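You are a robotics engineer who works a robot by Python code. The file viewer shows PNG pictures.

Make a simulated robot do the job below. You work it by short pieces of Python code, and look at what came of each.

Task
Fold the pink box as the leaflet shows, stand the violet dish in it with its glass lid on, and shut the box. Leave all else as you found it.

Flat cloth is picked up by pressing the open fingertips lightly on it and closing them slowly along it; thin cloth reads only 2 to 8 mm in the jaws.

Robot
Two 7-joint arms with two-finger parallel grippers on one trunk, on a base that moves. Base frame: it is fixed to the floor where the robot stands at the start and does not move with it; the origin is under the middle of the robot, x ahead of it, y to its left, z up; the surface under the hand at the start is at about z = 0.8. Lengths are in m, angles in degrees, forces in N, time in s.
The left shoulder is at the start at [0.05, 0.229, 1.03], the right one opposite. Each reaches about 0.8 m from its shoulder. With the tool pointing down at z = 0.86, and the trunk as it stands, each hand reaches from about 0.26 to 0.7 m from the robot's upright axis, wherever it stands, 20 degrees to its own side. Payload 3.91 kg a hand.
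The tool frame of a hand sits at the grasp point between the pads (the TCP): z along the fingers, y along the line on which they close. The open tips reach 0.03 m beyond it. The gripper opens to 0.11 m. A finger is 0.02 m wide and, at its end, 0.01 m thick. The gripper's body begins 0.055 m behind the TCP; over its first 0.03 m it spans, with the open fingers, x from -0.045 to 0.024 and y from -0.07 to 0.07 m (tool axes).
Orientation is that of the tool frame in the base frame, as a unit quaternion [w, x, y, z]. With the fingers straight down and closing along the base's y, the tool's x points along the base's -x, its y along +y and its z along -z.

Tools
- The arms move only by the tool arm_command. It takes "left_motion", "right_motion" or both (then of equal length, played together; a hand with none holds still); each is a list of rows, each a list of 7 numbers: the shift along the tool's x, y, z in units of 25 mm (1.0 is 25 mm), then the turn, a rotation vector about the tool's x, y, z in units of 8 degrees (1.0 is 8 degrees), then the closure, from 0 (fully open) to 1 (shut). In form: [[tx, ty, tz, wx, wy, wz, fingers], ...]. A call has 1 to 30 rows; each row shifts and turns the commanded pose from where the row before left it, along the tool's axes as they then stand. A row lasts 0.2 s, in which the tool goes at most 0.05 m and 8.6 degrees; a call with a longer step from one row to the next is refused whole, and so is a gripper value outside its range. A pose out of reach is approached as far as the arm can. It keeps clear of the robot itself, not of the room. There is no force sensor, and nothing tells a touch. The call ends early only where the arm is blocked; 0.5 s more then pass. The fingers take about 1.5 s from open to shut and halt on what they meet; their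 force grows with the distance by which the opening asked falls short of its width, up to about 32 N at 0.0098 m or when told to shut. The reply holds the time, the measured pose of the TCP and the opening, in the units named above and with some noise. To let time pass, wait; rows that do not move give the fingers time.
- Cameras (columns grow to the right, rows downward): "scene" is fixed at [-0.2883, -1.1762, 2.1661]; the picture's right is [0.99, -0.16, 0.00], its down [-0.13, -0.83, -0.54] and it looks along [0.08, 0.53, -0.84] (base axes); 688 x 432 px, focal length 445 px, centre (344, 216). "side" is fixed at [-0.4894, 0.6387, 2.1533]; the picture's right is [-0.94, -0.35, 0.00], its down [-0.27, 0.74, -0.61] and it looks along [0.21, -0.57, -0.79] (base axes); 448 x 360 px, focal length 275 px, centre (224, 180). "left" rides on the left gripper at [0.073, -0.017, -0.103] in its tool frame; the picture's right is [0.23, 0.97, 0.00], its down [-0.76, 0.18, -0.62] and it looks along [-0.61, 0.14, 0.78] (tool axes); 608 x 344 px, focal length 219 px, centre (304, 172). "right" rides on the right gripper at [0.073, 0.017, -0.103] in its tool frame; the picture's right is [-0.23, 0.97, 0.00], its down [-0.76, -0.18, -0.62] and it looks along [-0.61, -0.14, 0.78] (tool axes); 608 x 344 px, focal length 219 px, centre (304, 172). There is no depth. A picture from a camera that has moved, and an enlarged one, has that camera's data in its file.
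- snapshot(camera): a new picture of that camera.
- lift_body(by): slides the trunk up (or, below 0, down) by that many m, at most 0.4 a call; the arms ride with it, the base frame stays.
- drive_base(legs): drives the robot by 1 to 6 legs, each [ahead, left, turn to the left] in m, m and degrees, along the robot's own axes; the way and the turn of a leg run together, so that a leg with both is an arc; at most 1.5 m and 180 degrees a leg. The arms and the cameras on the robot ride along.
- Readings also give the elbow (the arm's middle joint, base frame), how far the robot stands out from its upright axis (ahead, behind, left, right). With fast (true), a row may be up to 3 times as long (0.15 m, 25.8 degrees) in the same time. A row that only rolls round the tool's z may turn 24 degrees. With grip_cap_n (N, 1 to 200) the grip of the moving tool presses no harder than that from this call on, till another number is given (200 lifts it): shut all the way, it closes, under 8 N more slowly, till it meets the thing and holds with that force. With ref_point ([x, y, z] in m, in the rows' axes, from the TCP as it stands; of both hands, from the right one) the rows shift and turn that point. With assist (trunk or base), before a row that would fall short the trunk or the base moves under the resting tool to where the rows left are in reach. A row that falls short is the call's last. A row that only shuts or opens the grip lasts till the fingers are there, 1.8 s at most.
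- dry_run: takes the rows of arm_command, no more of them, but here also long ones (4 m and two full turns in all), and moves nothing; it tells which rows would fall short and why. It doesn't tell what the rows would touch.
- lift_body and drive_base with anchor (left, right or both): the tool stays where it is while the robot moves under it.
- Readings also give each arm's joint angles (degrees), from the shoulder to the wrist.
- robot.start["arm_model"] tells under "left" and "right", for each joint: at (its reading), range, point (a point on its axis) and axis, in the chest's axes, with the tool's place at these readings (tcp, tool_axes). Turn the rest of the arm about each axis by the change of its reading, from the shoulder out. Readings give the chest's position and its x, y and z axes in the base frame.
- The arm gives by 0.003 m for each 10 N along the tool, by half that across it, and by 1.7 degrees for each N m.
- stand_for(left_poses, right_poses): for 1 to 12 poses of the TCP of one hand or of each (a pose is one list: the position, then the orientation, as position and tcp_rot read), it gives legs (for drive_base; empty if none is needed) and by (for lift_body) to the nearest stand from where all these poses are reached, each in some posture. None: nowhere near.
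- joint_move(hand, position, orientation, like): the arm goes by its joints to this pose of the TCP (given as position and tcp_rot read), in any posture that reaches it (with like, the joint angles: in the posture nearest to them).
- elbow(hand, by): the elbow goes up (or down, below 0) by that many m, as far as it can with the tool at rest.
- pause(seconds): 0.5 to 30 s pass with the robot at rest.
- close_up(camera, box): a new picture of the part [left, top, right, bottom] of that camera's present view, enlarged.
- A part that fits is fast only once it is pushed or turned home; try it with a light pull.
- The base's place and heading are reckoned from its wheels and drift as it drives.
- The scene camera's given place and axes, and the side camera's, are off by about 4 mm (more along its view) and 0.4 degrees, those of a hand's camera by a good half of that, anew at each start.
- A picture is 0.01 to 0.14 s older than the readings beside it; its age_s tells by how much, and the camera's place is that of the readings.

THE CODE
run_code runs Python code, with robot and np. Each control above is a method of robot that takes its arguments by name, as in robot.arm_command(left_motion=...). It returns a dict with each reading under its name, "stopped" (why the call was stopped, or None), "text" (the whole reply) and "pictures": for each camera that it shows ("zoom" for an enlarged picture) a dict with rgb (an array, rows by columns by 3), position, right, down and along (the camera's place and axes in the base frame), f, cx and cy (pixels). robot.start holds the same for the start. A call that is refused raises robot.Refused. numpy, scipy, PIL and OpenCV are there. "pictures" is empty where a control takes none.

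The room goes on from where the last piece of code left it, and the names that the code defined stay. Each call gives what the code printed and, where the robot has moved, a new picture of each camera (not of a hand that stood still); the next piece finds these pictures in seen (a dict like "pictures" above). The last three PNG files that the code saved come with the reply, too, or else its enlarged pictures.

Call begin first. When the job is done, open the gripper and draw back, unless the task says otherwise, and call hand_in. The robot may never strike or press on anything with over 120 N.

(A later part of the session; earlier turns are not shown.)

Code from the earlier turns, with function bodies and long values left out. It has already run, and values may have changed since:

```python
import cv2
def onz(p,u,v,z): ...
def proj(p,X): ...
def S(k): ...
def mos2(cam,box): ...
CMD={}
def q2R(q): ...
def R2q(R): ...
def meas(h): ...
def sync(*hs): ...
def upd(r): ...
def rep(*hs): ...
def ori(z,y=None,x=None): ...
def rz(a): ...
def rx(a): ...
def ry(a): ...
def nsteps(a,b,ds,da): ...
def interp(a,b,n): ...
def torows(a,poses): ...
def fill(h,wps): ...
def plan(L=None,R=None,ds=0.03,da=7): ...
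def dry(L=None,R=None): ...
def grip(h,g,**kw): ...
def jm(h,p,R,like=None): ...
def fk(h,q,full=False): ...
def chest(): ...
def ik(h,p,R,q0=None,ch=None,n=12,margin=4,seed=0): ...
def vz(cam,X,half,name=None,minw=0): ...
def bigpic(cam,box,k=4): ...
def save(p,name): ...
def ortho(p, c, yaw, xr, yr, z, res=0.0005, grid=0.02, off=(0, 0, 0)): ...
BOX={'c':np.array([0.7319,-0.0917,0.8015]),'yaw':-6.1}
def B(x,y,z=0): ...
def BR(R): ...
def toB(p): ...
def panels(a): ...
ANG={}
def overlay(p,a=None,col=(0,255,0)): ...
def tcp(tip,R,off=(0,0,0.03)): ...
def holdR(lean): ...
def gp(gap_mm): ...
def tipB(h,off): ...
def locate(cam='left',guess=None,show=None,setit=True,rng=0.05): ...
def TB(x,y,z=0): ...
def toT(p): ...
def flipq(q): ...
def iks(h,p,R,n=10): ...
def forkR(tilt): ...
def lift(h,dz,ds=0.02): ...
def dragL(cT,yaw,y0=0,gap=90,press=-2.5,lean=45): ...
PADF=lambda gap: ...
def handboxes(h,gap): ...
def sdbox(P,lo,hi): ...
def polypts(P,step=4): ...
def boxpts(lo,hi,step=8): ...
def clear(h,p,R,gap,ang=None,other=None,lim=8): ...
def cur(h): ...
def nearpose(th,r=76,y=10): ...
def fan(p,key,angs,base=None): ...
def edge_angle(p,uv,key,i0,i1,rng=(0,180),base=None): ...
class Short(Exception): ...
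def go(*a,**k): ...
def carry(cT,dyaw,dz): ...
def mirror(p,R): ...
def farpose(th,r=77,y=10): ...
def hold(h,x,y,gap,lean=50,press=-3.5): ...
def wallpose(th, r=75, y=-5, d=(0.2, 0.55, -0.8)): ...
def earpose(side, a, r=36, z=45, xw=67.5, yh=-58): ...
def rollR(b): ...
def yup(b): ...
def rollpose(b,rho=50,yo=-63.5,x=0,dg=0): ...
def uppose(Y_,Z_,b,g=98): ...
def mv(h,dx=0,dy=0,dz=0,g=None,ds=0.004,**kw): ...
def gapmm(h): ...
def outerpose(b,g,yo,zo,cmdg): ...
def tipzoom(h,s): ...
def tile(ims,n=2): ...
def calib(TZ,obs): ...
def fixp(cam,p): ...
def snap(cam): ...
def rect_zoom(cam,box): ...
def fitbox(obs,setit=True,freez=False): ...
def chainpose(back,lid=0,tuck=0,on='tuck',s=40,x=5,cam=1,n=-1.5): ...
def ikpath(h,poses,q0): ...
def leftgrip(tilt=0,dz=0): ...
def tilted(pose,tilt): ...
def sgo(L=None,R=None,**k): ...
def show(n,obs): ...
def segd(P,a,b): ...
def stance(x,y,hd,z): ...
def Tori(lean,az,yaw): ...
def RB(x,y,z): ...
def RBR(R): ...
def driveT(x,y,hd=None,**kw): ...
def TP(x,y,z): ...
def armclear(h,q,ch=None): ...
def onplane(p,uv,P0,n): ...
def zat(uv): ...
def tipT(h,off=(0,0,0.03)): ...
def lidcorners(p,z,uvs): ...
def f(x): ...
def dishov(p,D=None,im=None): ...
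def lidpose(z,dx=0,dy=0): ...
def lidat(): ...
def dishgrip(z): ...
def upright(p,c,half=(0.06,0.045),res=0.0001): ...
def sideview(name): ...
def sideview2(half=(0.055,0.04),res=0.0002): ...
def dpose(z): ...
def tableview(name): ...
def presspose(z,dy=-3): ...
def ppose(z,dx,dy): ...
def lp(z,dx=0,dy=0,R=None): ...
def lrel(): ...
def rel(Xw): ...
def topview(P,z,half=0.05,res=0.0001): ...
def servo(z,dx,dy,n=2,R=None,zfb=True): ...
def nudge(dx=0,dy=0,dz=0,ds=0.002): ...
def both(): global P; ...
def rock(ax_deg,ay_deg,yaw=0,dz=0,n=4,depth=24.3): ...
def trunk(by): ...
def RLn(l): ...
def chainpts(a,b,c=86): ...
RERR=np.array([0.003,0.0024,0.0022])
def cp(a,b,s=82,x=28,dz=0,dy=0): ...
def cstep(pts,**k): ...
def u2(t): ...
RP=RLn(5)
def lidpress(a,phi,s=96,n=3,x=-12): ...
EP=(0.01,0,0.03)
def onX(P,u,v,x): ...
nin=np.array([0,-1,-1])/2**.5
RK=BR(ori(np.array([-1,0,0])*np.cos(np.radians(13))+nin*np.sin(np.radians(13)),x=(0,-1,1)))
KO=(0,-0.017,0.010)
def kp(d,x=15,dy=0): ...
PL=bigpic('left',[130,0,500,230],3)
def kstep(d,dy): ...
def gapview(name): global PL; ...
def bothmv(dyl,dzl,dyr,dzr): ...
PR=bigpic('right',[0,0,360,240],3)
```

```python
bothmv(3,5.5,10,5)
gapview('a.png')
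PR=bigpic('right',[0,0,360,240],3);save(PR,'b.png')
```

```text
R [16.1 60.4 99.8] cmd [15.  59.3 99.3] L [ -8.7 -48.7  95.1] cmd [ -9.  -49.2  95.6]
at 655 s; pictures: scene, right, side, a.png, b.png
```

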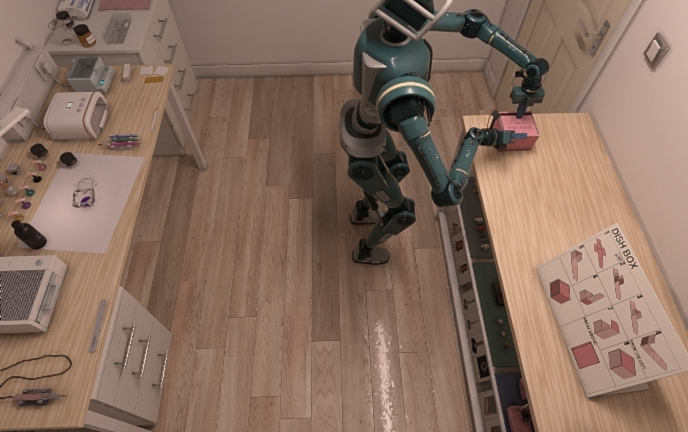

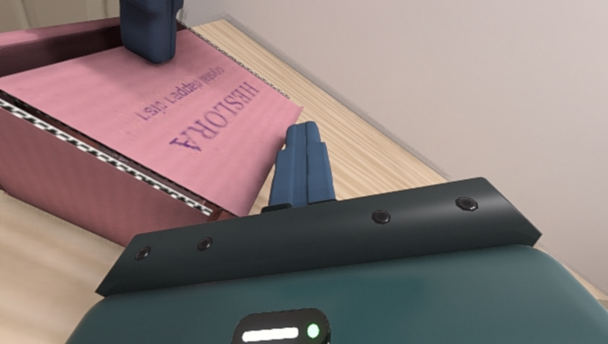

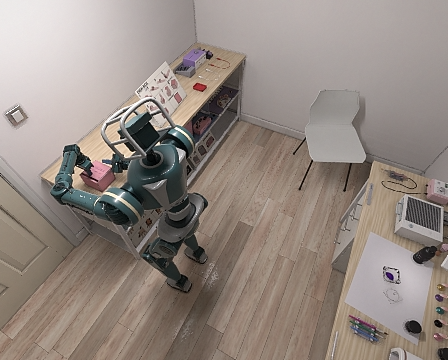

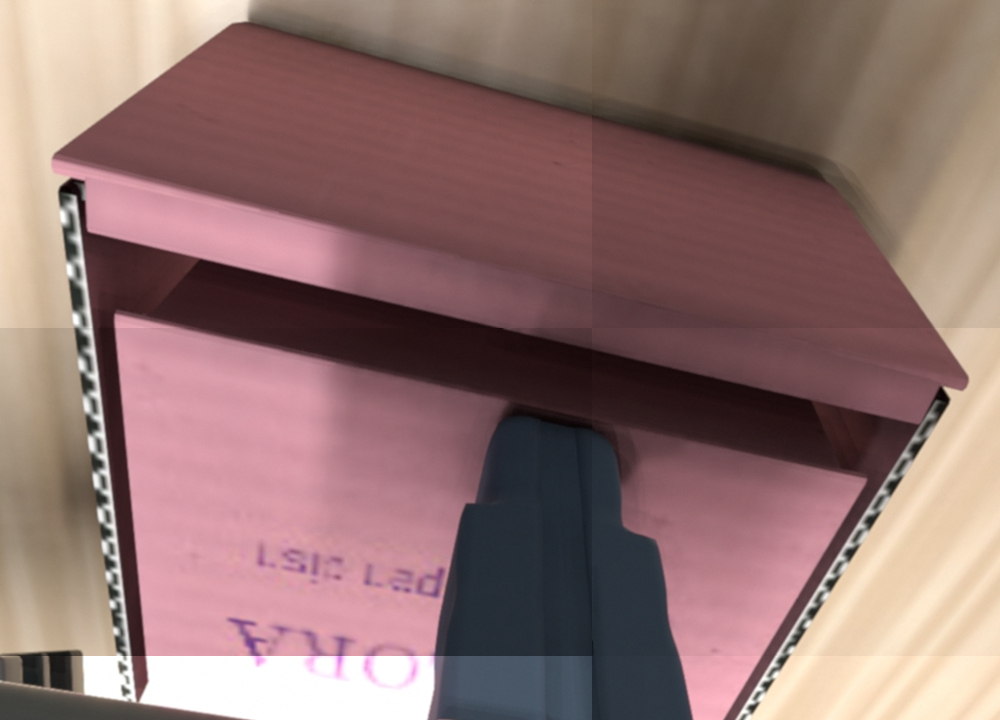

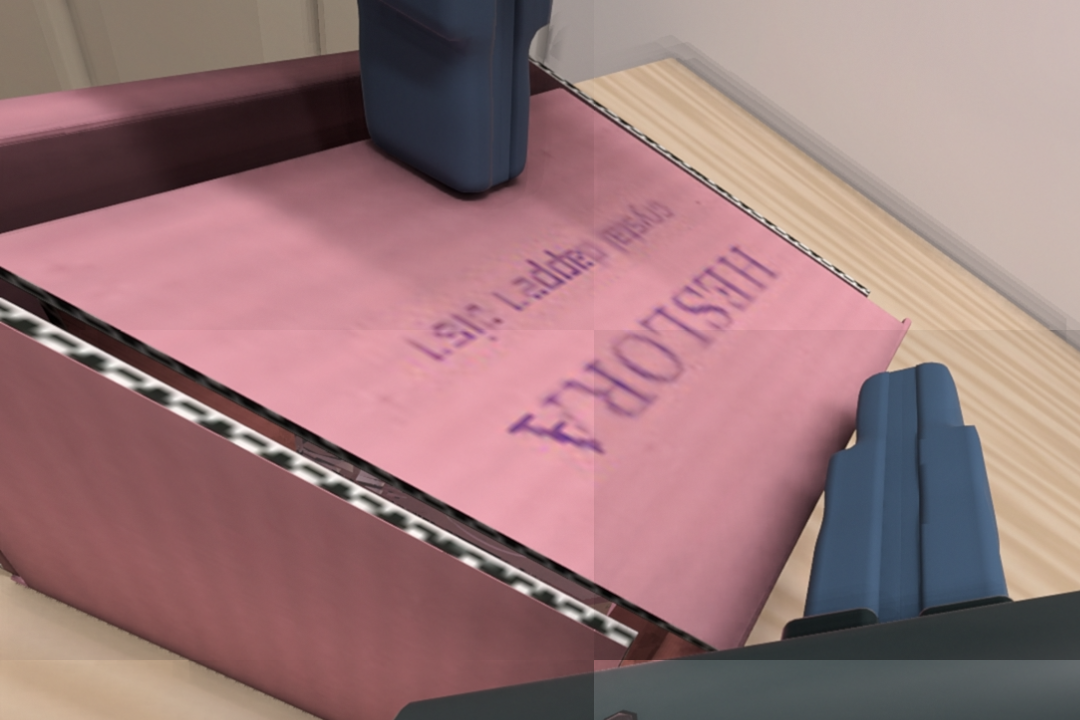

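```python
fitbox([(PL,(67,-61.3,95.9),(53,163)),(PL,(-67,-61.3,95.9),(967,380)),(PL,(67,-60.2,0.5),(233,24)),(PR,(-66,57.3,95.5),(869,293)),(PR,(66,57.3,95.5),(637,638)),(PR,(67,-57.2,1.4),(18,580))])
print(BOX,toT(BOX['c']))
zl=BOX['c'][2]+0.0955
print('lid front',toB(onz(PL,115,313,zl)),toB(onz(PL,866,478,zl)),'inner edge',toB(onz(PL,88,232,zl+0.001)),toB(onz(PL,925,422,zl+0.001)),'back corner',toB(onz(PR,908,320,zl+0.001)))
print('L',tipB('left',EP))
RHD=BR(ori((-np.cos(np.radians(25)),0,-np.sin(np.radians(25))),x=(0,-1,1)))
cs=np.array([[sx*0.01,sy*0.01,0.03] for sx in(1,-1) for sy in (1,-1)]);HO=cs[np.argmin((cs@RHD.T)[:,2])];print(HO)
def hd(z,y=-10,x=32): return tcp(B(x,y,z),RHD,off=HO)-RERR,RHD
ANG.update(back=84,lid=96,tuck=84)
print(clear('right',hd(96)[0]+RERR,RHD,0,None,(*CMD['left'][:2],0),lim=12))
RT=BR(ori((0,np.sin(np.radians(25)),-np.cos(np.radians(25))),x=(-1,0,0)))
print(BR(np.eye(3)).T@RT)
iks('left',tcp(B(-12,-45,90),RT),RT,n=4)
dry(R=[(CMD['right'][0]+[0,0,0.03],),hd(125),hd(96)])
```

```text
fit [ 1.92 11.21  0.01  0.  ] res mm [ 0.  -0.  -0.6 -0.8  1.7  0.8 -0.5  0.4 -0.2  0.3 -0.4  0.3]
{'c': array([ 0.5723, -0.0558,  0.8017]), 'yaw': np.float64(173.8841355884079)} [ 167.6 -132.5    1.7]
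lid front [ 61.2 -41.   95.5] [-61.8 -39.9  95.5] inner edge [ 63.3 -53.1  96.5] [-65.3 -52.7  96.5] back corner [-65.4  71.4  96.5]
L [ -8.  -37.4  95.1]
[-0.01 -0.01  0.03]
['far:fm1=11', 'lid:fm0=1', 'Ofm0:fp0=20', 'Ofm1:fp0=14', 'Orail:rail=16']
[[-1.     -0.     -0.    ]
 [ 0.      0.9063  0.4226]
 [ 0.      0.4226 -0.9063]]
   [  82.   21.  -96.   68.  106.  -62. -139.] [0.407 0.305 1.149] flip [-74.  62.  41.]
   [ 105.    9. -142.   68.  -21.   42.   18.] [0.41  0.245 1.256] flip [ 159.  -42. -162.]
every row is in reach
at 655 s; pictures: scene, side
```

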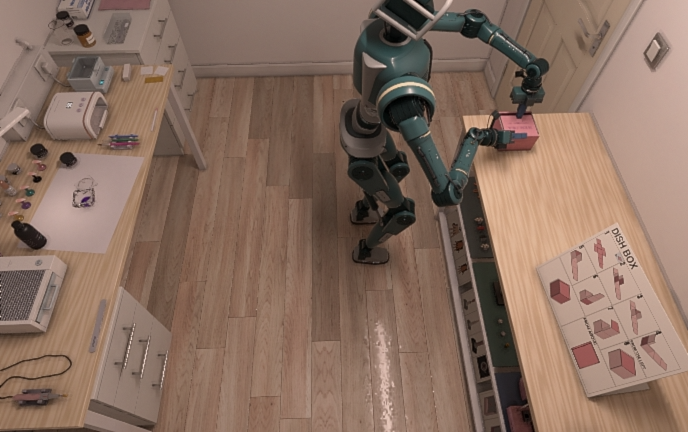

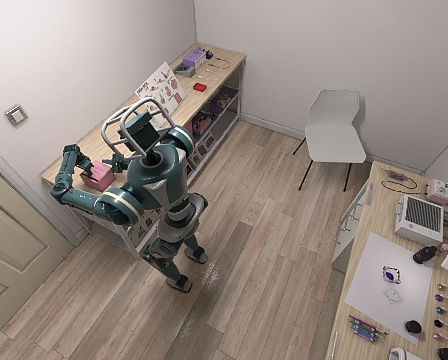

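```python
go(R=[(CMD['right'][0]+[0,0,0.025],),hd(120,y=8,x=38),hd(100,y=8,x=38)],ds=0.012,da=5)
go(R=[hd(94.5,y=8,x=38)],ds=0.003);print('R',tipB('right',HO))
G=36
FO=(0,-G/2000,0.03);BO=(0,G/2000,0.03)
def two(yf,zb,x=-14):
    "front pad edge at Y=yf, back finger edge at height zb"
    return tcp(B(x,yf,zb-G*np.sin(np.radians(25))),RT,off=FO),RT
print(clear('left',*two(-62,96),G,None,(*CMD['right'][:2],0),lim=10))
go(L=[(CMD['left'][0]+[0,0,0.012],)],ds=0.004)
sgo(L=[(CMD['left'][0]+B(-15,-40,30)-B(0,0,0),),two(-75,145)+(gp(G),),two(-66,115)],ds=0.015)
print('L front',tipB('left',FO),'back',tipB('left',BO),gapmm('left'));rep()
PR=bigpic('right',[40,0,400,240],3);save(PR,'a.png')
PL=bigpic('left',[130,0,500,230],3);save(PL,'b.png')
```

```text
R [39.8  8.3 96.2]
['nearear:fm0=2', 'front:fm0=2', 'strip:fm0=9', 'inner:fm0=8', 'lid:fp0=1', 'tuck:fp0=10']
L front [-12.  -63.8  98.6] back [-11.8 -31.2 113.8] 35.9
left p [0.5907 0.0028 0.9351] err mm [-2.1 -1.9 -1.2] rot err [-0.1  0.2 -0.4] z [-0.05 -0.42 -0.91] y [-0.1  -0.9   0.42] gap 0.0359 q [75.3, 21.6, -81.3, 68.3, 94.6, -70.5, -138.0]
right p [ 0.5107 -0.057   0.9234] err mm [1.1 2.2 3.9] rot err [-0.  -0.4  0.2] z [ 0.9  -0.09 -0.42] y [ 0.24 -0.7   0.67] gap 0.0 q [37.9, 19.6, -73.3, 109.9, -21.0, -83.6, -152.3]
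t 664.4 base [0.0303, 0.0194, -6.0] chest [0.0316, 0.0181, 1.194] out [0.659, 0.295, 0.393, 0.375]
at 664 s; pictures: scene, right, left, side, a.png, b.png
```

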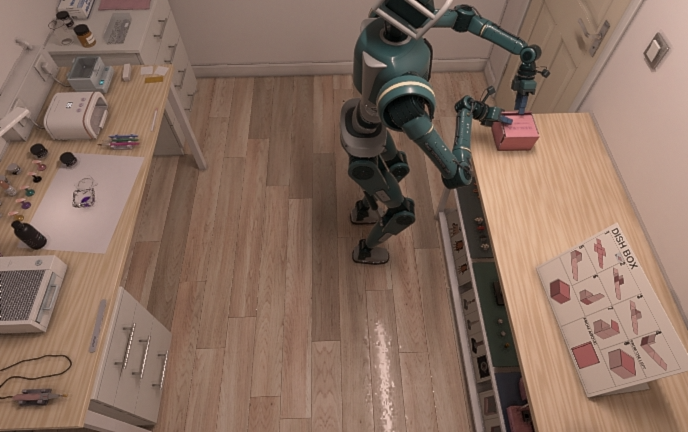

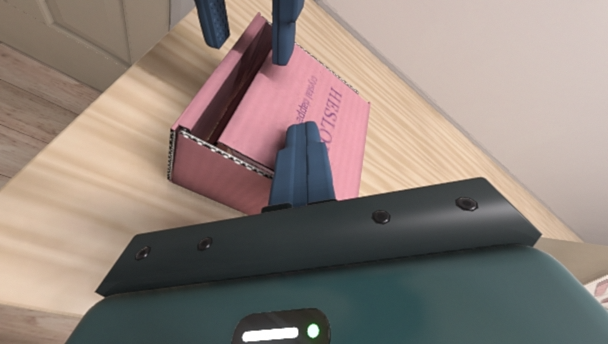

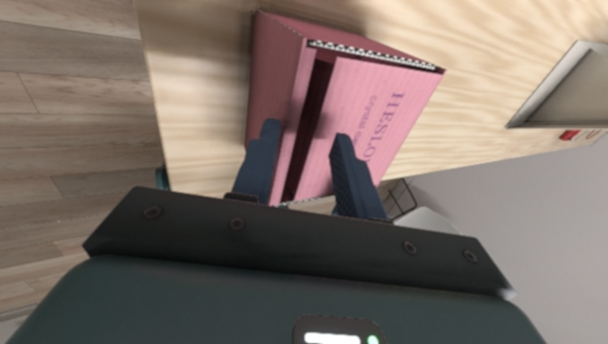

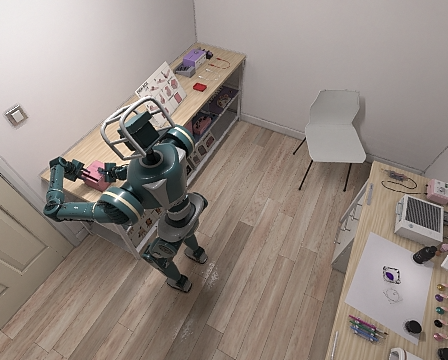

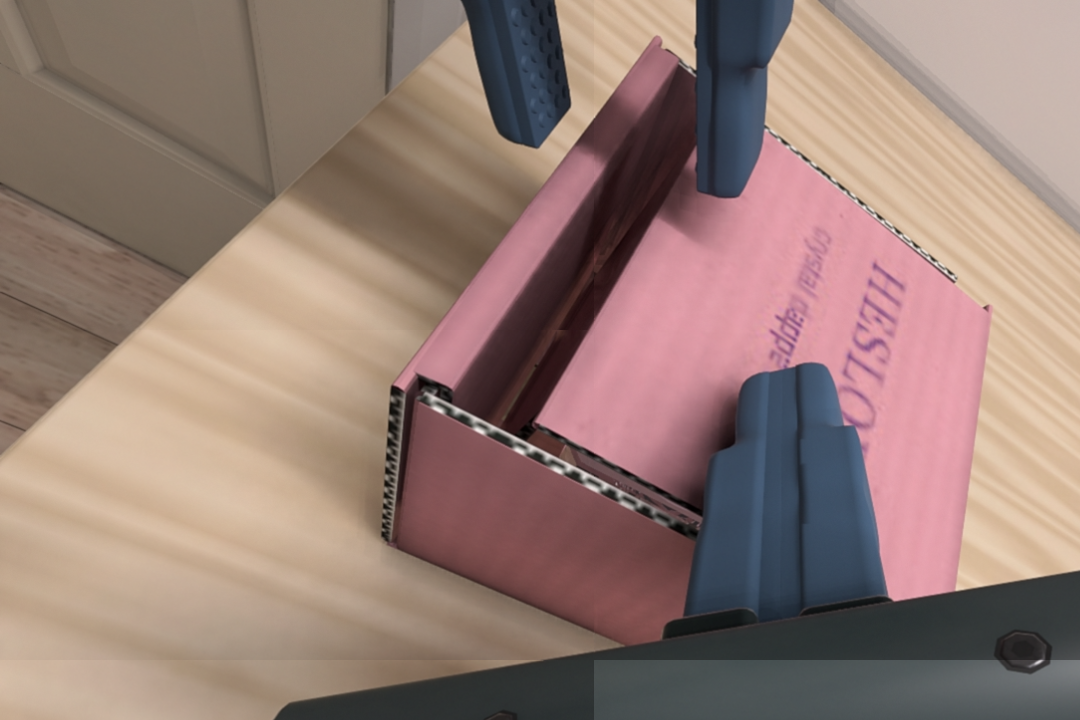

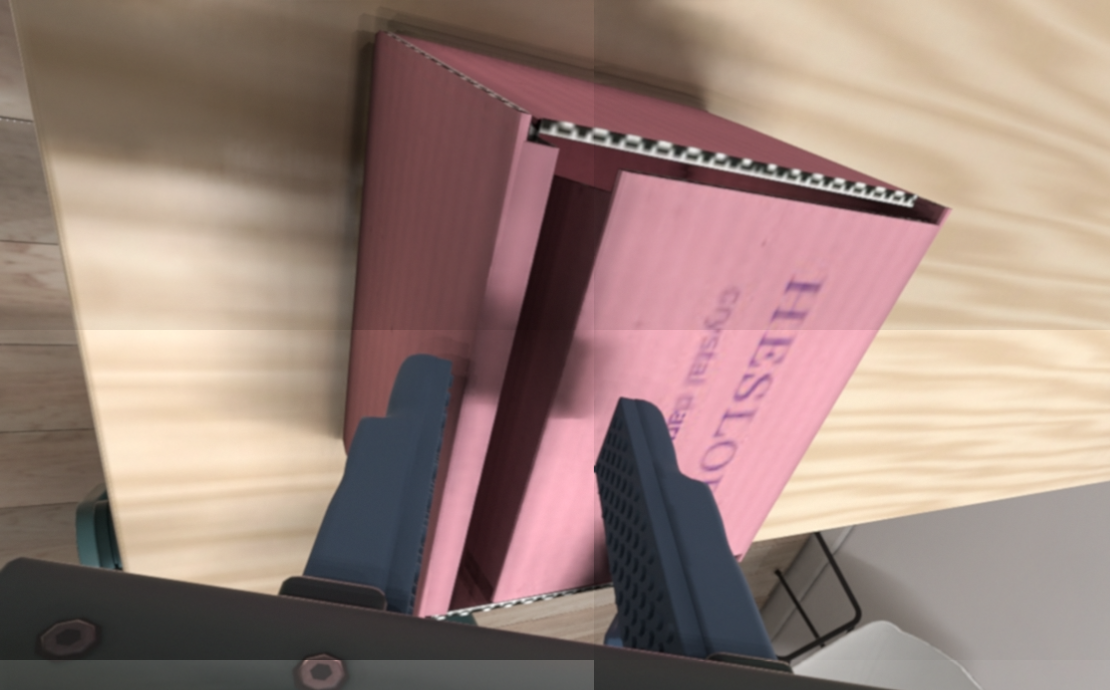

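```python
PR=bigpic('right',[180,40,290,170],6);print(toB(PR['position']))
im=PR['rgb'].astype(float);im=np.clip(255*(im/140)**0.7,0,255).astype(np.uint8)
im=cv2.resize(im,None,fx=1.5,fy=1.5,interpolation=cv2.INTER_CUBIC)
im2=im.copy()
for P3,col in (([(-13,-50.2,3),(13,-50.2,3),(13,-45.7,3),(-13,-45.7,3)],(0,255,0)),([(-64,-50.2,3),(64,-50.2,3)],(0,255,255))):
    uv=proj(PR,np.array([B(*x) for x in P3]))*1.5;cv2.polylines(im2,[np.int32(uv*16)],True,col,1,cv2.LINE_AA,4)
save(im,'a.png');save(im2,'b.png')
```

```text
[128.3 -32.8 218.5]
at 664 s; pictures: a.png, b.png
```

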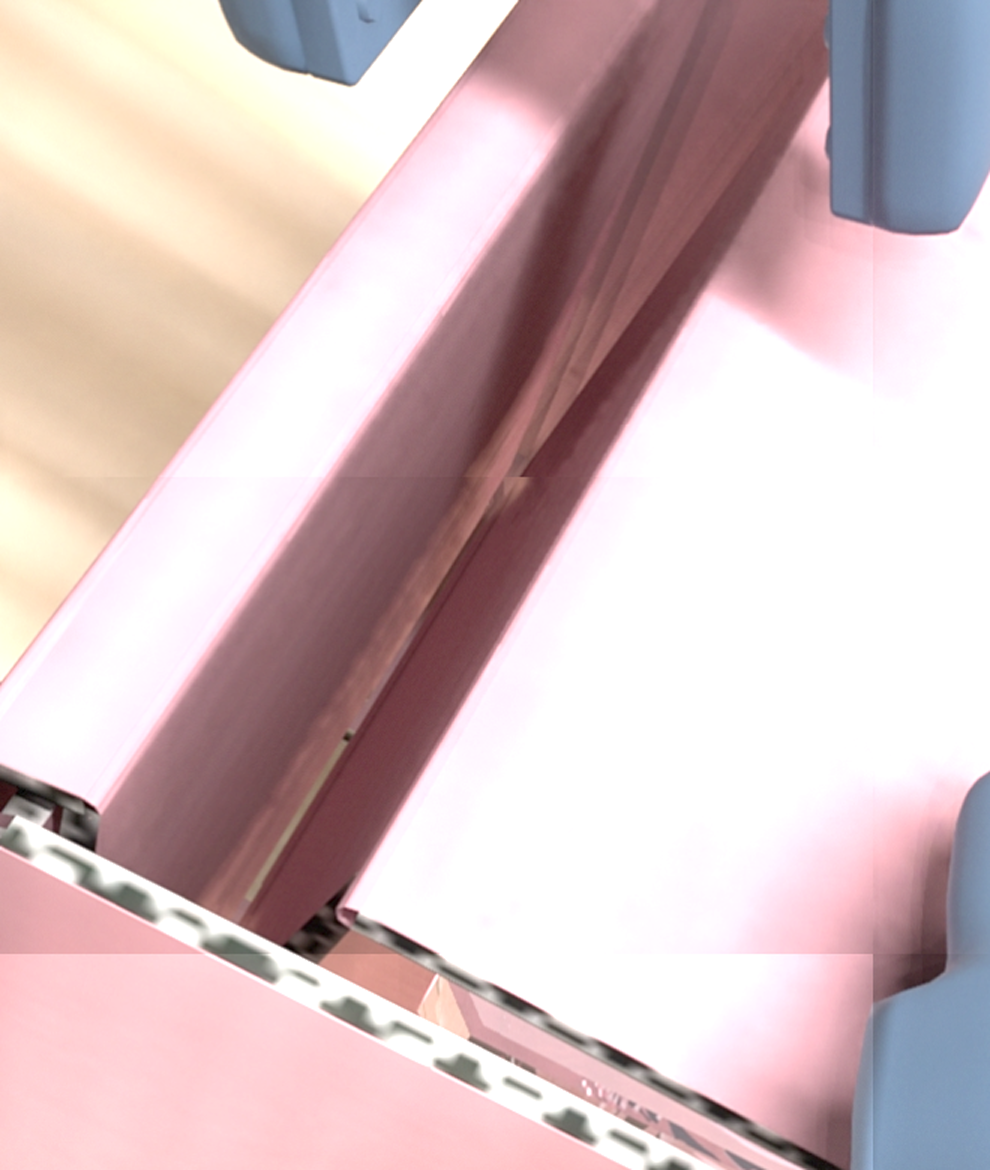

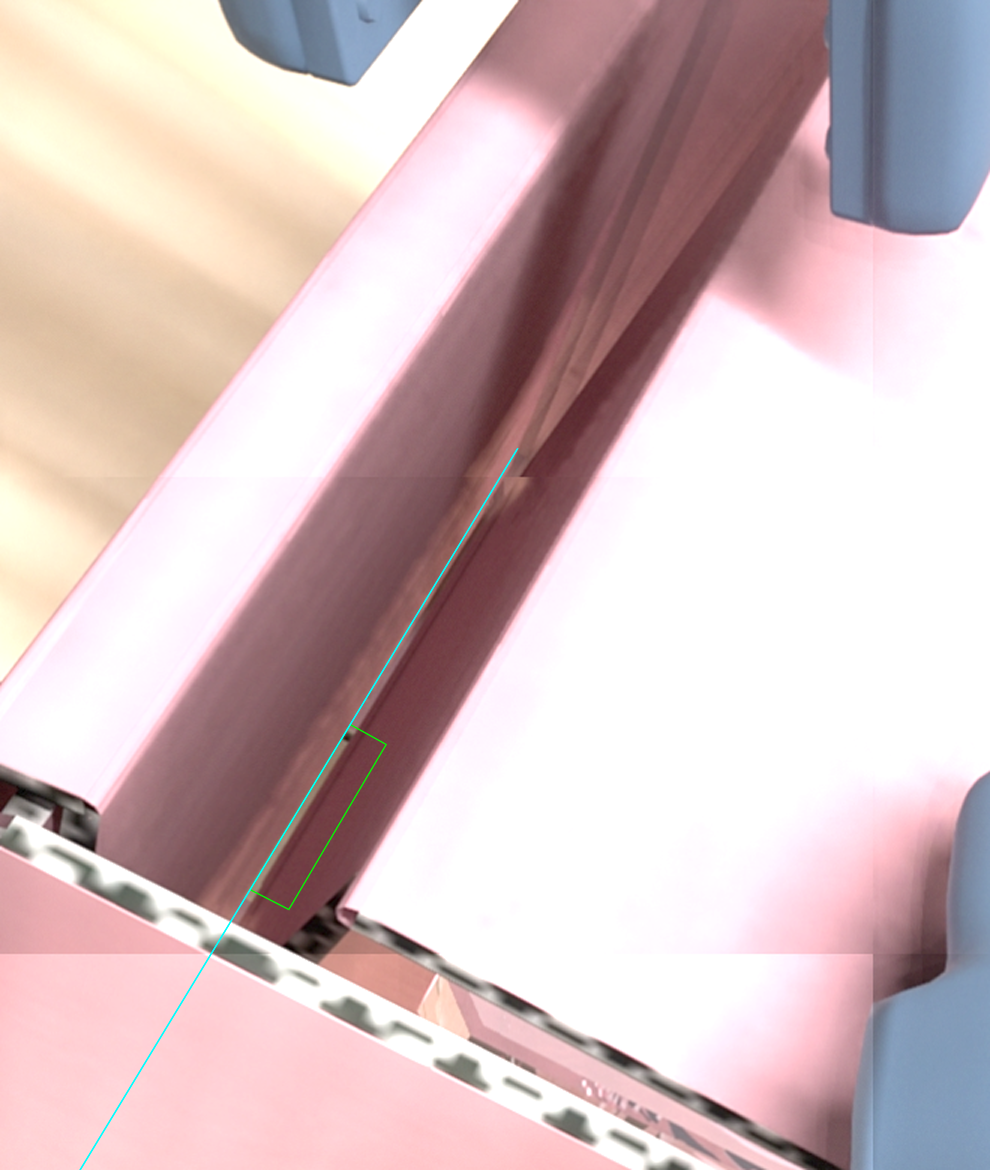

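```python
def lrep(): print('L front',tipB('left',FO),'back',tipB('left',BO),'cmd back',toB(CMD['left'][0]+RT@BO),'gap',gapmm('left'))
go(L=[two(-66,100)],ds=0.004);lrep()
go(L=[two(-64.5,96)],ds=0.002);lrep()
go(L=[two(-62.5,95)],ds=0.002);lrep()
PR=bigpic('right',[100,0,340,200],4);save(PR,'a.png')
go(R=[hd(110,y=8,x=38)],ds=0.005)
go(R=[hd(125,y=40,x=38),kp(-25,dy=6.5),kp(-8,dy=6.5)],ds=0.012,da=5)
print(tipB('right',KO))
PL=bigpic('left',[200,0,480,220],4);save(PL,'b.png')
```

```text
L front [-12.5 -64.7  82. ] back [-12.3 -32.1  97.2] cmd back [-14.  -33.4 100. ] gap 35.9
L front [-12.  -63.7  80.8] back [-11.8 -31.1  96. ] cmd back [-14.  -31.9  96. ] gap 35.8
L front [-12.9 -62.5  80.8] back [-12.8 -29.9  96.1] cmd back [-14.  -29.9  95. ] gap 35.8
[ 13.6  77.6 101.8]
at 671 s; pictures: scene, right, left, side, a.png, b.png
```

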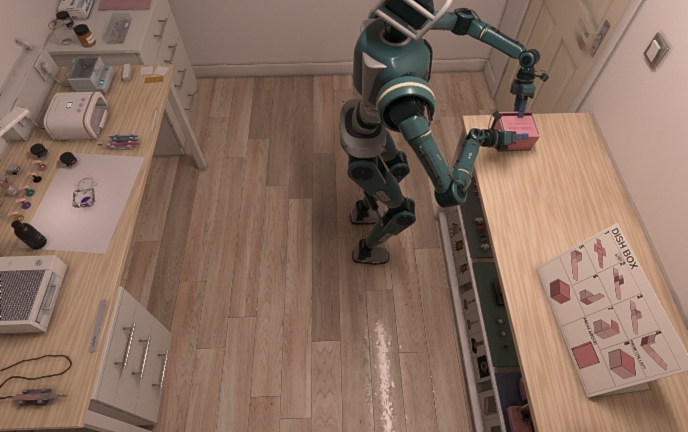

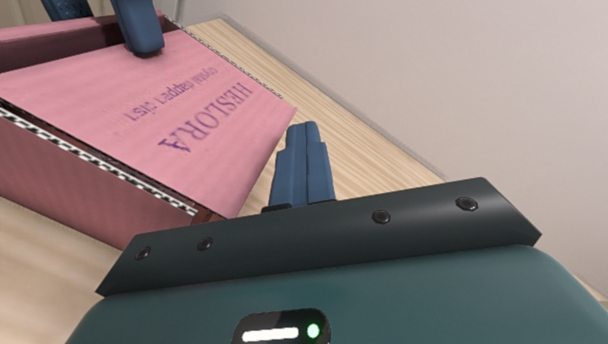

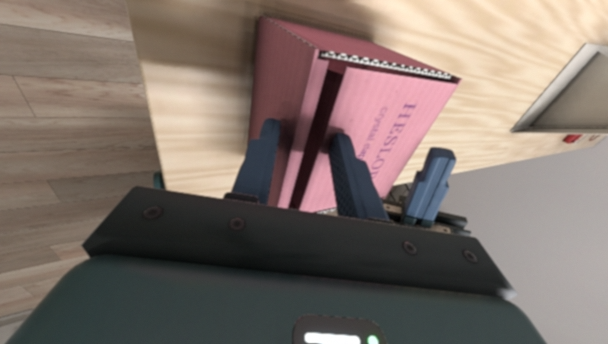

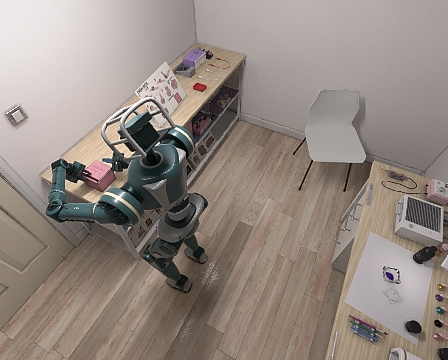

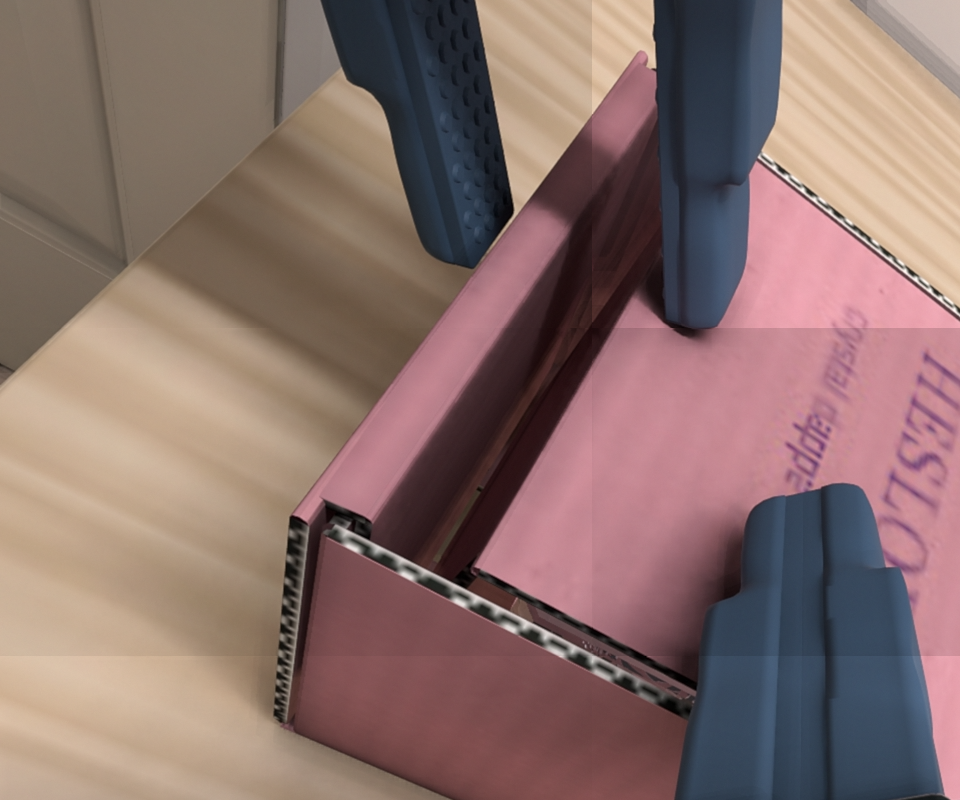

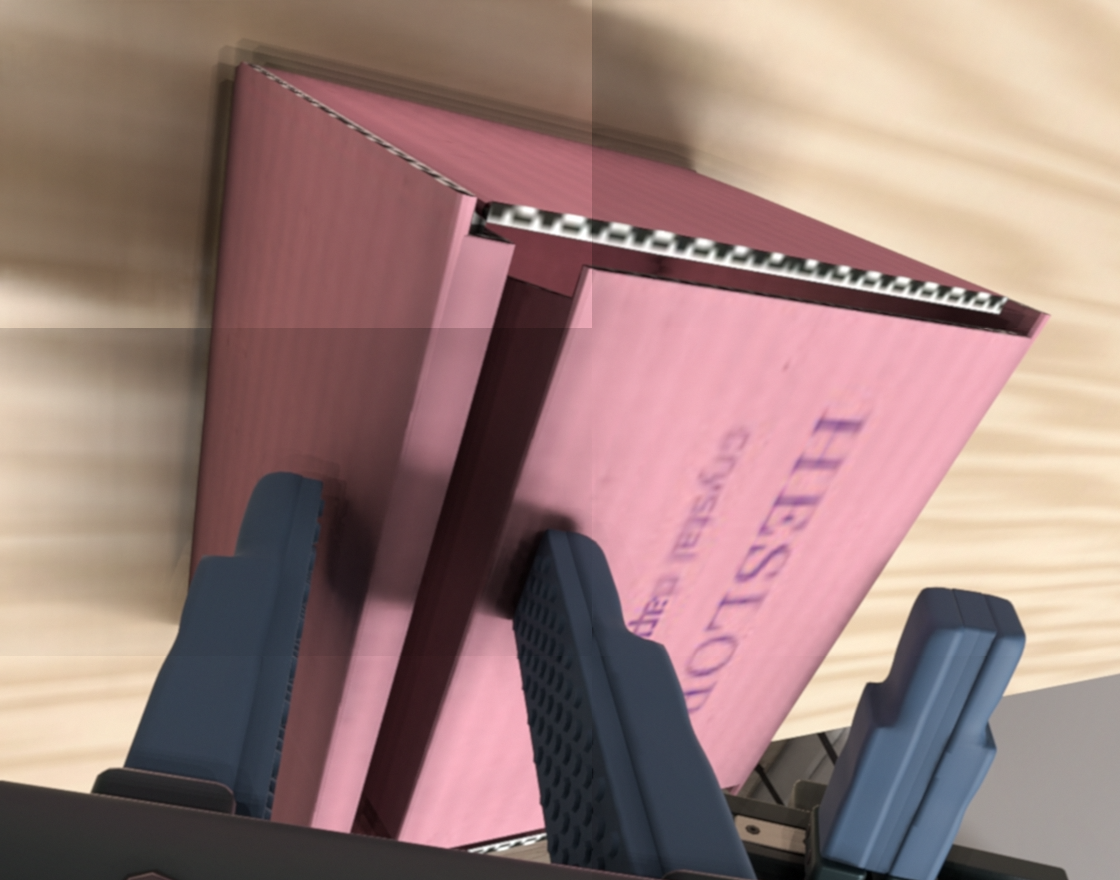

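```python
go(L=[two(-63,99.5)],ds=0.002);go(L=[two(-63,99.5,x=2)],ds=0.003);go(L=[two(-61.5,98,x=2)],ds=0.002);lrep()
def kstep(d,dy,x=10):
    go(R=[kp(d,x=x,dy=dy)],ds=0.002);print((d,dy),'R',tipB('right',KO),'cmd',toB(kp(d,x=x,dy=dy)[0]+RERR+RK@KO),end=' ');lrep()
def gapview(name):
    global PL
    PL=bigpic('left',[220,0,480,200],4);save(PL,name)
kstep(-3,6.5);kstep(0,6);kstep(0,3);kstep(0,0);gapview('a.png');kstep(0,-2);kstep(0,-4);gapview('b.png')
```

```text
L front [  3.7 -61.1  80.8] back [  3.8 -28.4  96. ] cmd back [  2.  -28.9  98. ] gap 36.0
(-3, 6.5) R [ 9.5 74.8 99.3] cmd [10.  73.6 98.6] L front [  3.8 -60.9  80.6] back [  3.9 -28.2  95.8] cmd back [  2.  -28.9  98. ] gap 36.0
(0, 6) R [10.4 72.4 98.4] cmd [10.  71.  96.5] L front [  3.8 -61.   80.5] back [  3.9 -28.3  95.7] cmd back [  2.  -28.9  98. ] gap 36.0
(0, 3) R [13.1 68.2 98.5] cmd [10.  68.  96.5] L front [  3.8 -61.   80.4] back [  3.9 -28.3  95.6] cmd back [  2.  -28.9  98. ] gap 36.0
(0, 0) R [11.5 66.3 97.1] cmd [10.  65.  96.5] L front [  3.8 -61.2  80. ] back [  3.9 -28.5  95.2] cmd back [  2.  -28.9  98. ] gap 36.0
(0, -2) R [ 9.3 65.7 96.4] cmd [10.  63.  96.5] L front [  3.5 -61.4  80. ] back [  3.7 -28.7  95.1] cmd back [  2.  -28.9  98. ] gap 36.2
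(0, -4) R [ 9.3 65.3 97.4] cmd [10.  61.  96.5] L front [  3.9 -61.8  81.4] back [  4.  -29.1  96.5] cmd back [  2.  -28.9  98. ] gap 36.3
at 678 s; pictures: scene, right, left, side, a.png, b.png
```

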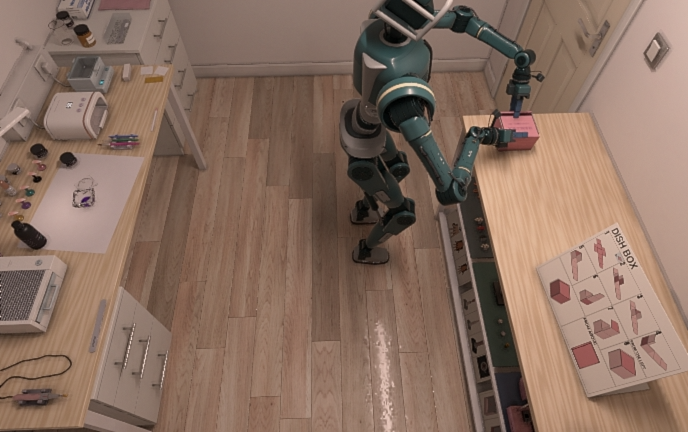

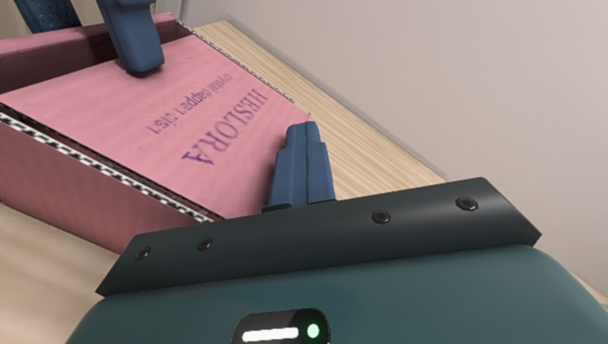

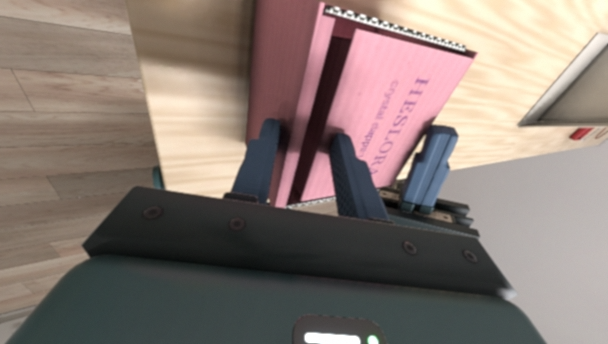

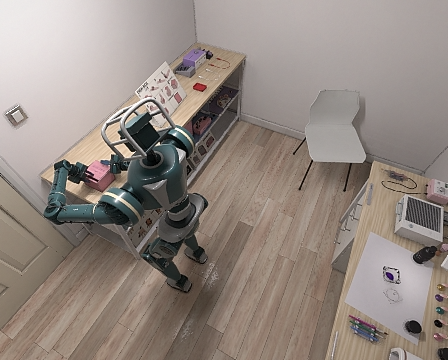

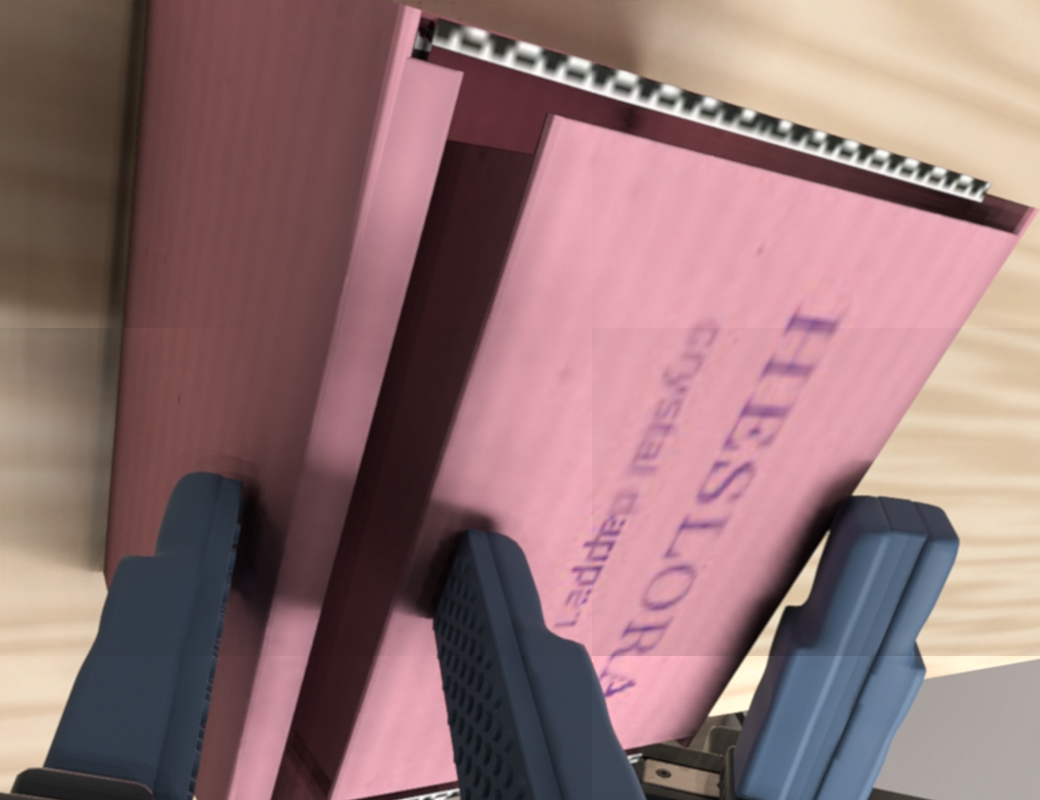

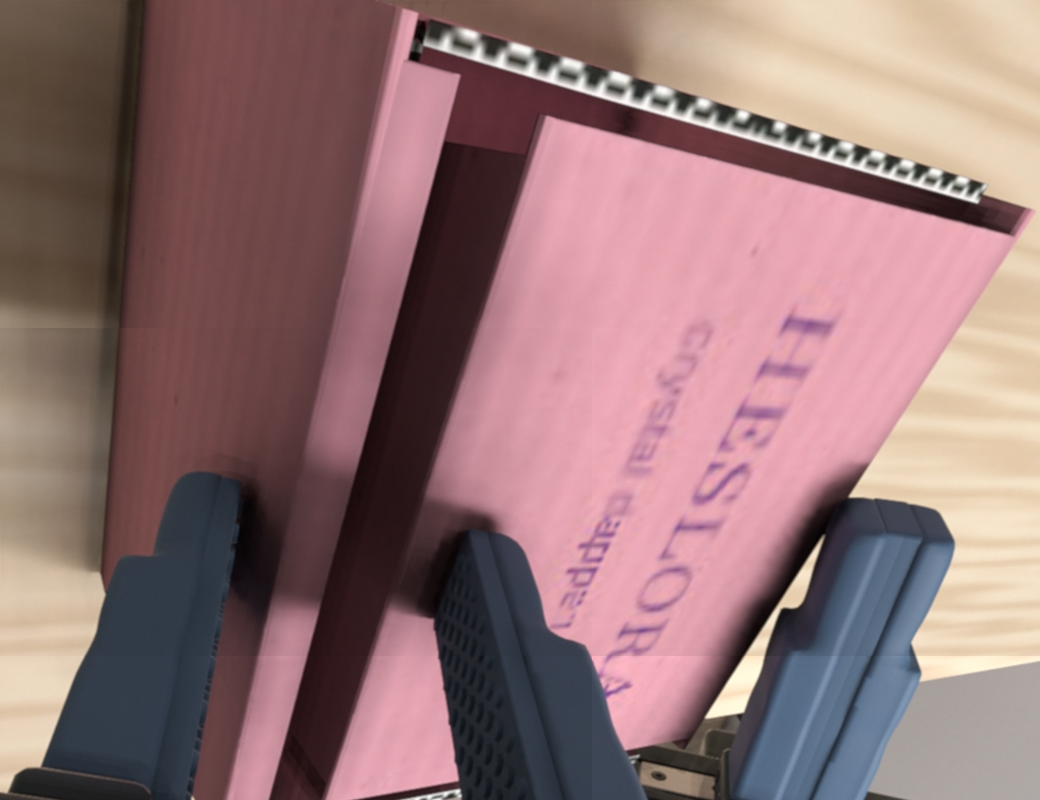

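```python
kstep(0,2);kstep(-8,6)
go(L=[two(-62.5,101,x=2)],ds=0.002);lrep();gapview('a.png')
go(L=[two(-62.5,105,x=2)],ds=0.002);robot.pause(seconds=1);lrep();gapview('b.png')
PR=bigpic('right',[0,0,360,240],3);save(PR,'c.png')
```

```text
(0, 2) R [11.  67.  96.9] cmd [10.  67.  96.5] L front [  3.9 -61.2  81.7] back [  4.1 -28.6  96.8] cmd back [  2.  -28.9  98. ] gap 36.2
(-8, 6) R [ 11.3  77.3 103.5] cmd [ 10.   76.7 102.2] L front [  4.  -61.2  81.6] back [  4.1 -28.6  96.7] cmd back [  2.  -28.9  98. ] gap 36.1
L front [  3.1 -61.8  84. ] back [  3.2 -29.2  99.1] cmd back [  2.  -29.9 101. ] gap 36.4
L front [  3.4 -61.6  86.6] back [  3.5 -28.9 101.7] cmd back [  2.  -29.9 105. ] gap 36.0
at 683 s; pictures: scene, right, left, side, a.png, b.png, c.png
```

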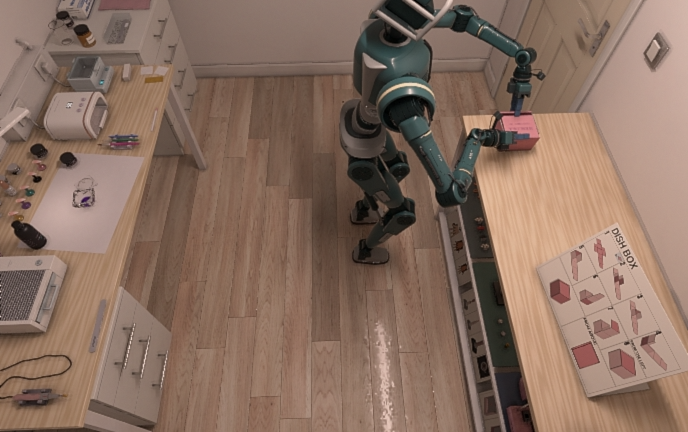

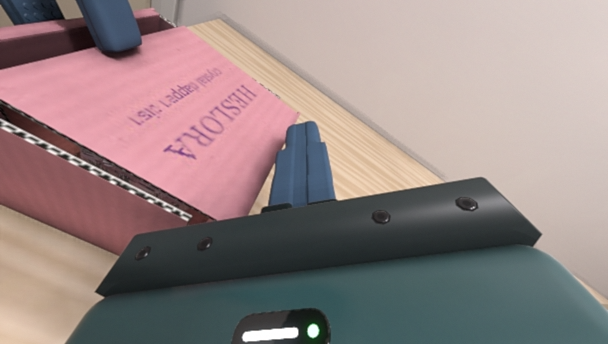

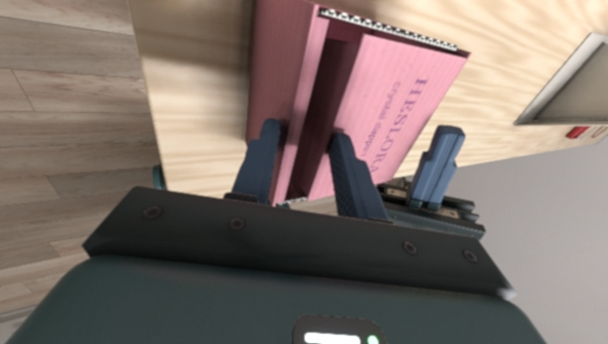

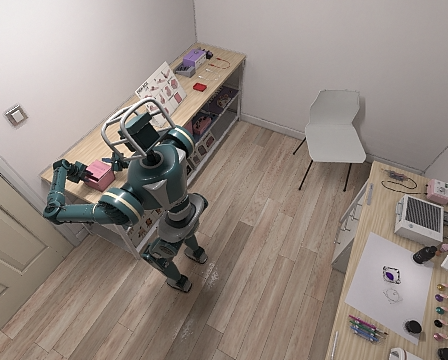

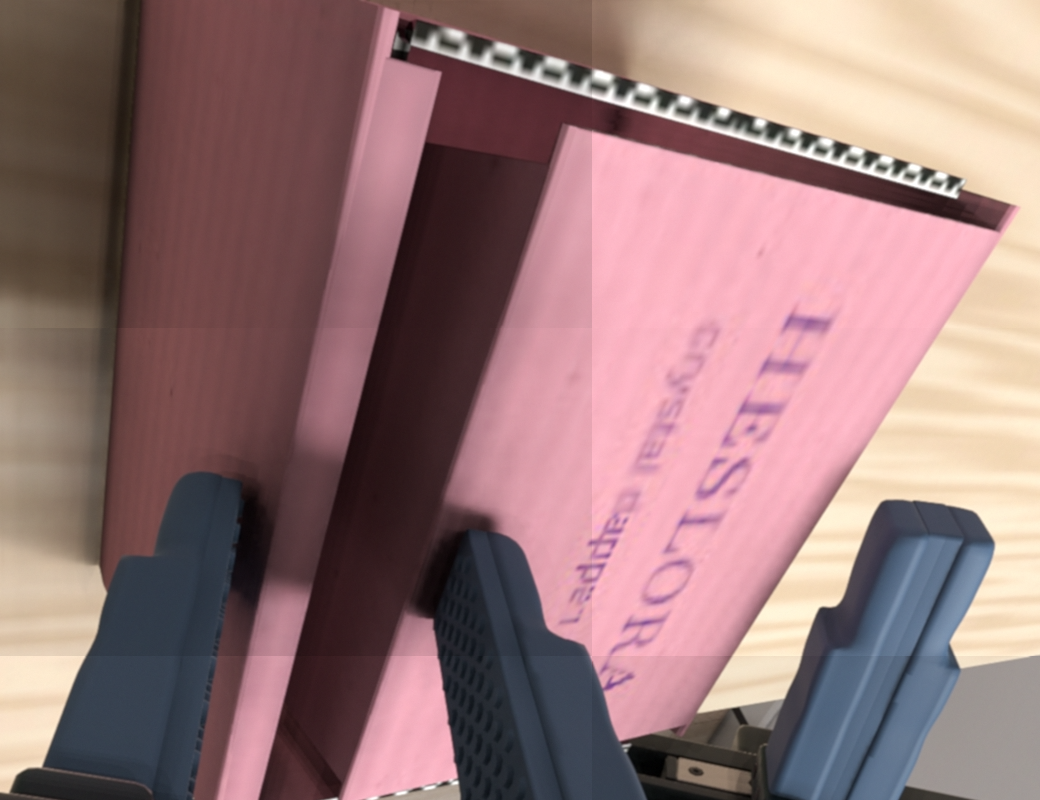

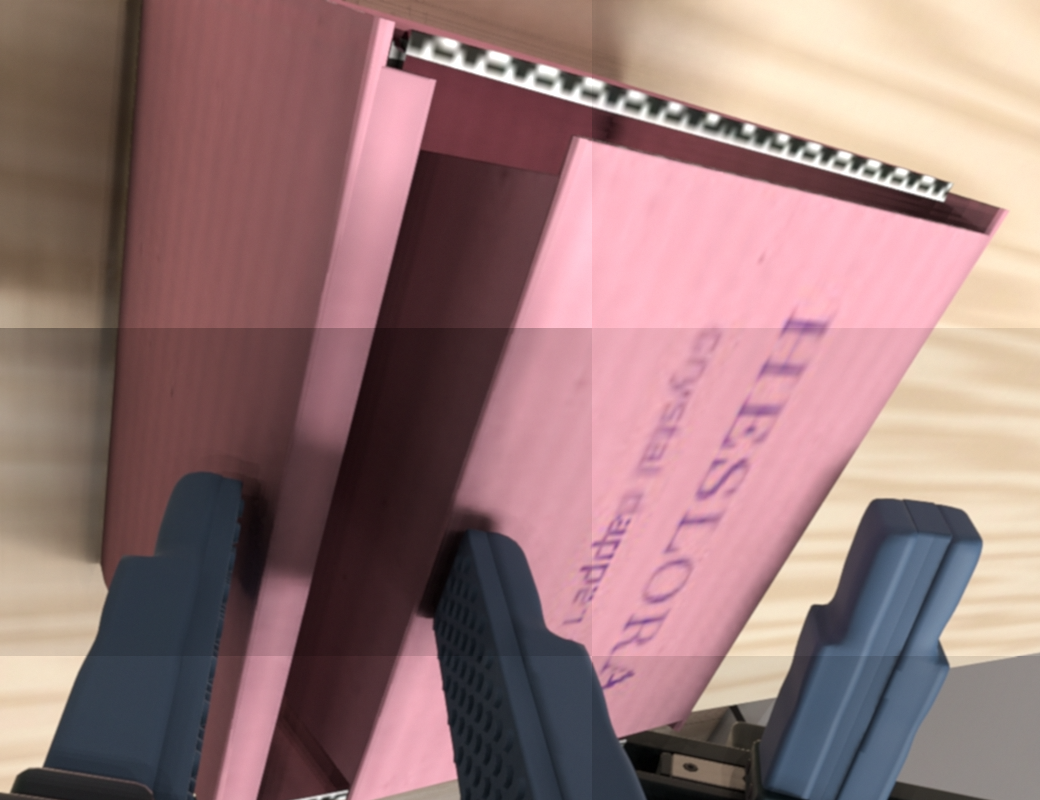

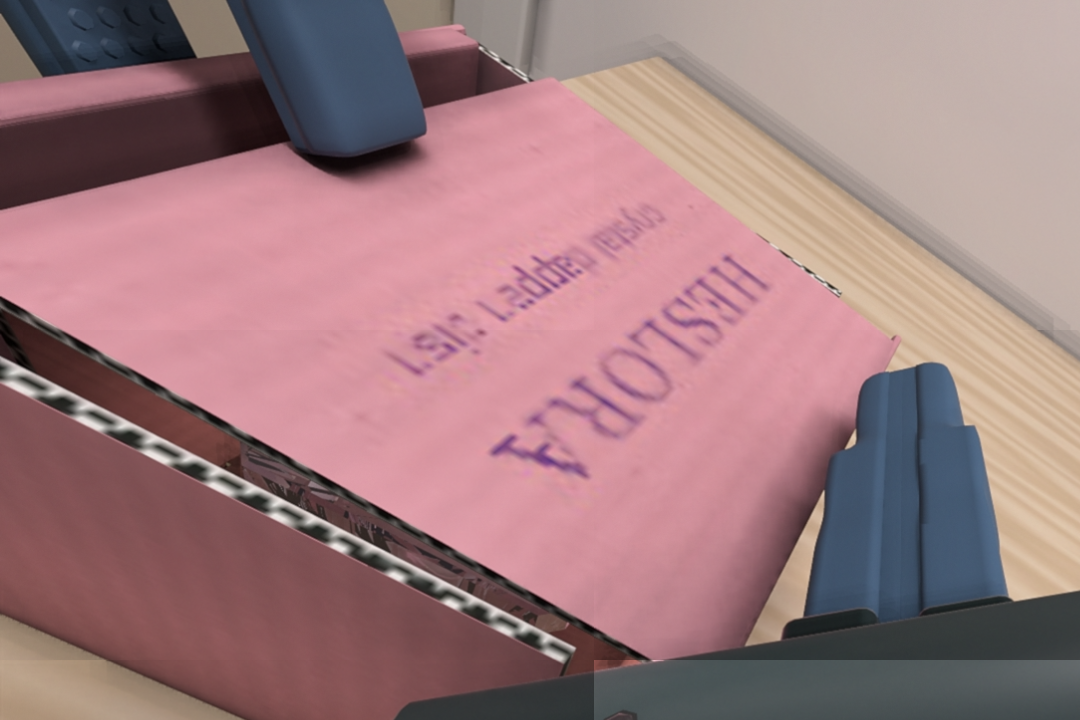

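```python
kstep(-1,10);kstep(0,7);kstep(0,4);kstep(0,1);gapview('a.png');kstep(0,-2);kstep(0,-4);kstep(0,-6);gapview('b.png')
PR=bigpic('right',[0,0,360,240],3);save(PR,'c.png')
```

```text
(-1, 10) R [ 9.4 77.2 98.3] cmd [10.  75.7 97.2] L front [  3.4 -61.8  86.6] back [  3.5 -29.1 101.7] cmd back [  2.  -29.9 105. ] gap 36.0
(0, 7) R [11.6 73.4 97.7] cmd [10.  72.  96.5] L front [  3.4 -61.7  86.6] back [  3.5 -29.  101.7] cmd back [  2.  -29.9 105. ] gap 36.0
(0, 4) R [11.5 71.1 96.4] cmd [10.  69.  96.5] L front [  3.4 -61.7  86.6] back [  3.5 -29.  101.7] cmd back [  2.  -29.9 105. ] gap 36.0
(0, 1) R [11.  67.8 98.7] cmd [10.  66.  96.5] L front [  3.4 -61.7  86.6] back [  3.5 -29.  101.7] cmd back [  2.  -29.9 105. ] gap 36.0
(0, -2) R [12.  64.3 98.8] cmd [10.  63.  96.5] L front [  3.7 -61.7  86.7] back [  3.9 -29.1 101.8] cmd back [  2.  -29.9 105. ] gap 36.0
(0, -4) R [11.3 63.1 99.4] cmd [10.  61.  96.5] L front [  3.6 -61.8  86.6] back [  3.7 -29.1 101.7] cmd back [  2.  -29.9 105. ] gap 36.0
(0, -6) R [10.9 59.9 99.3] cmd [10.  59.  96.5] L front [  3.8 -61.7  86.7] back [  3.9 -29.1 101.8] cmd back [  2.  -29.9 105. ] gap 36.0
at 688 s; pictures: scene, right, side, a.png, b.png, c.png
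```

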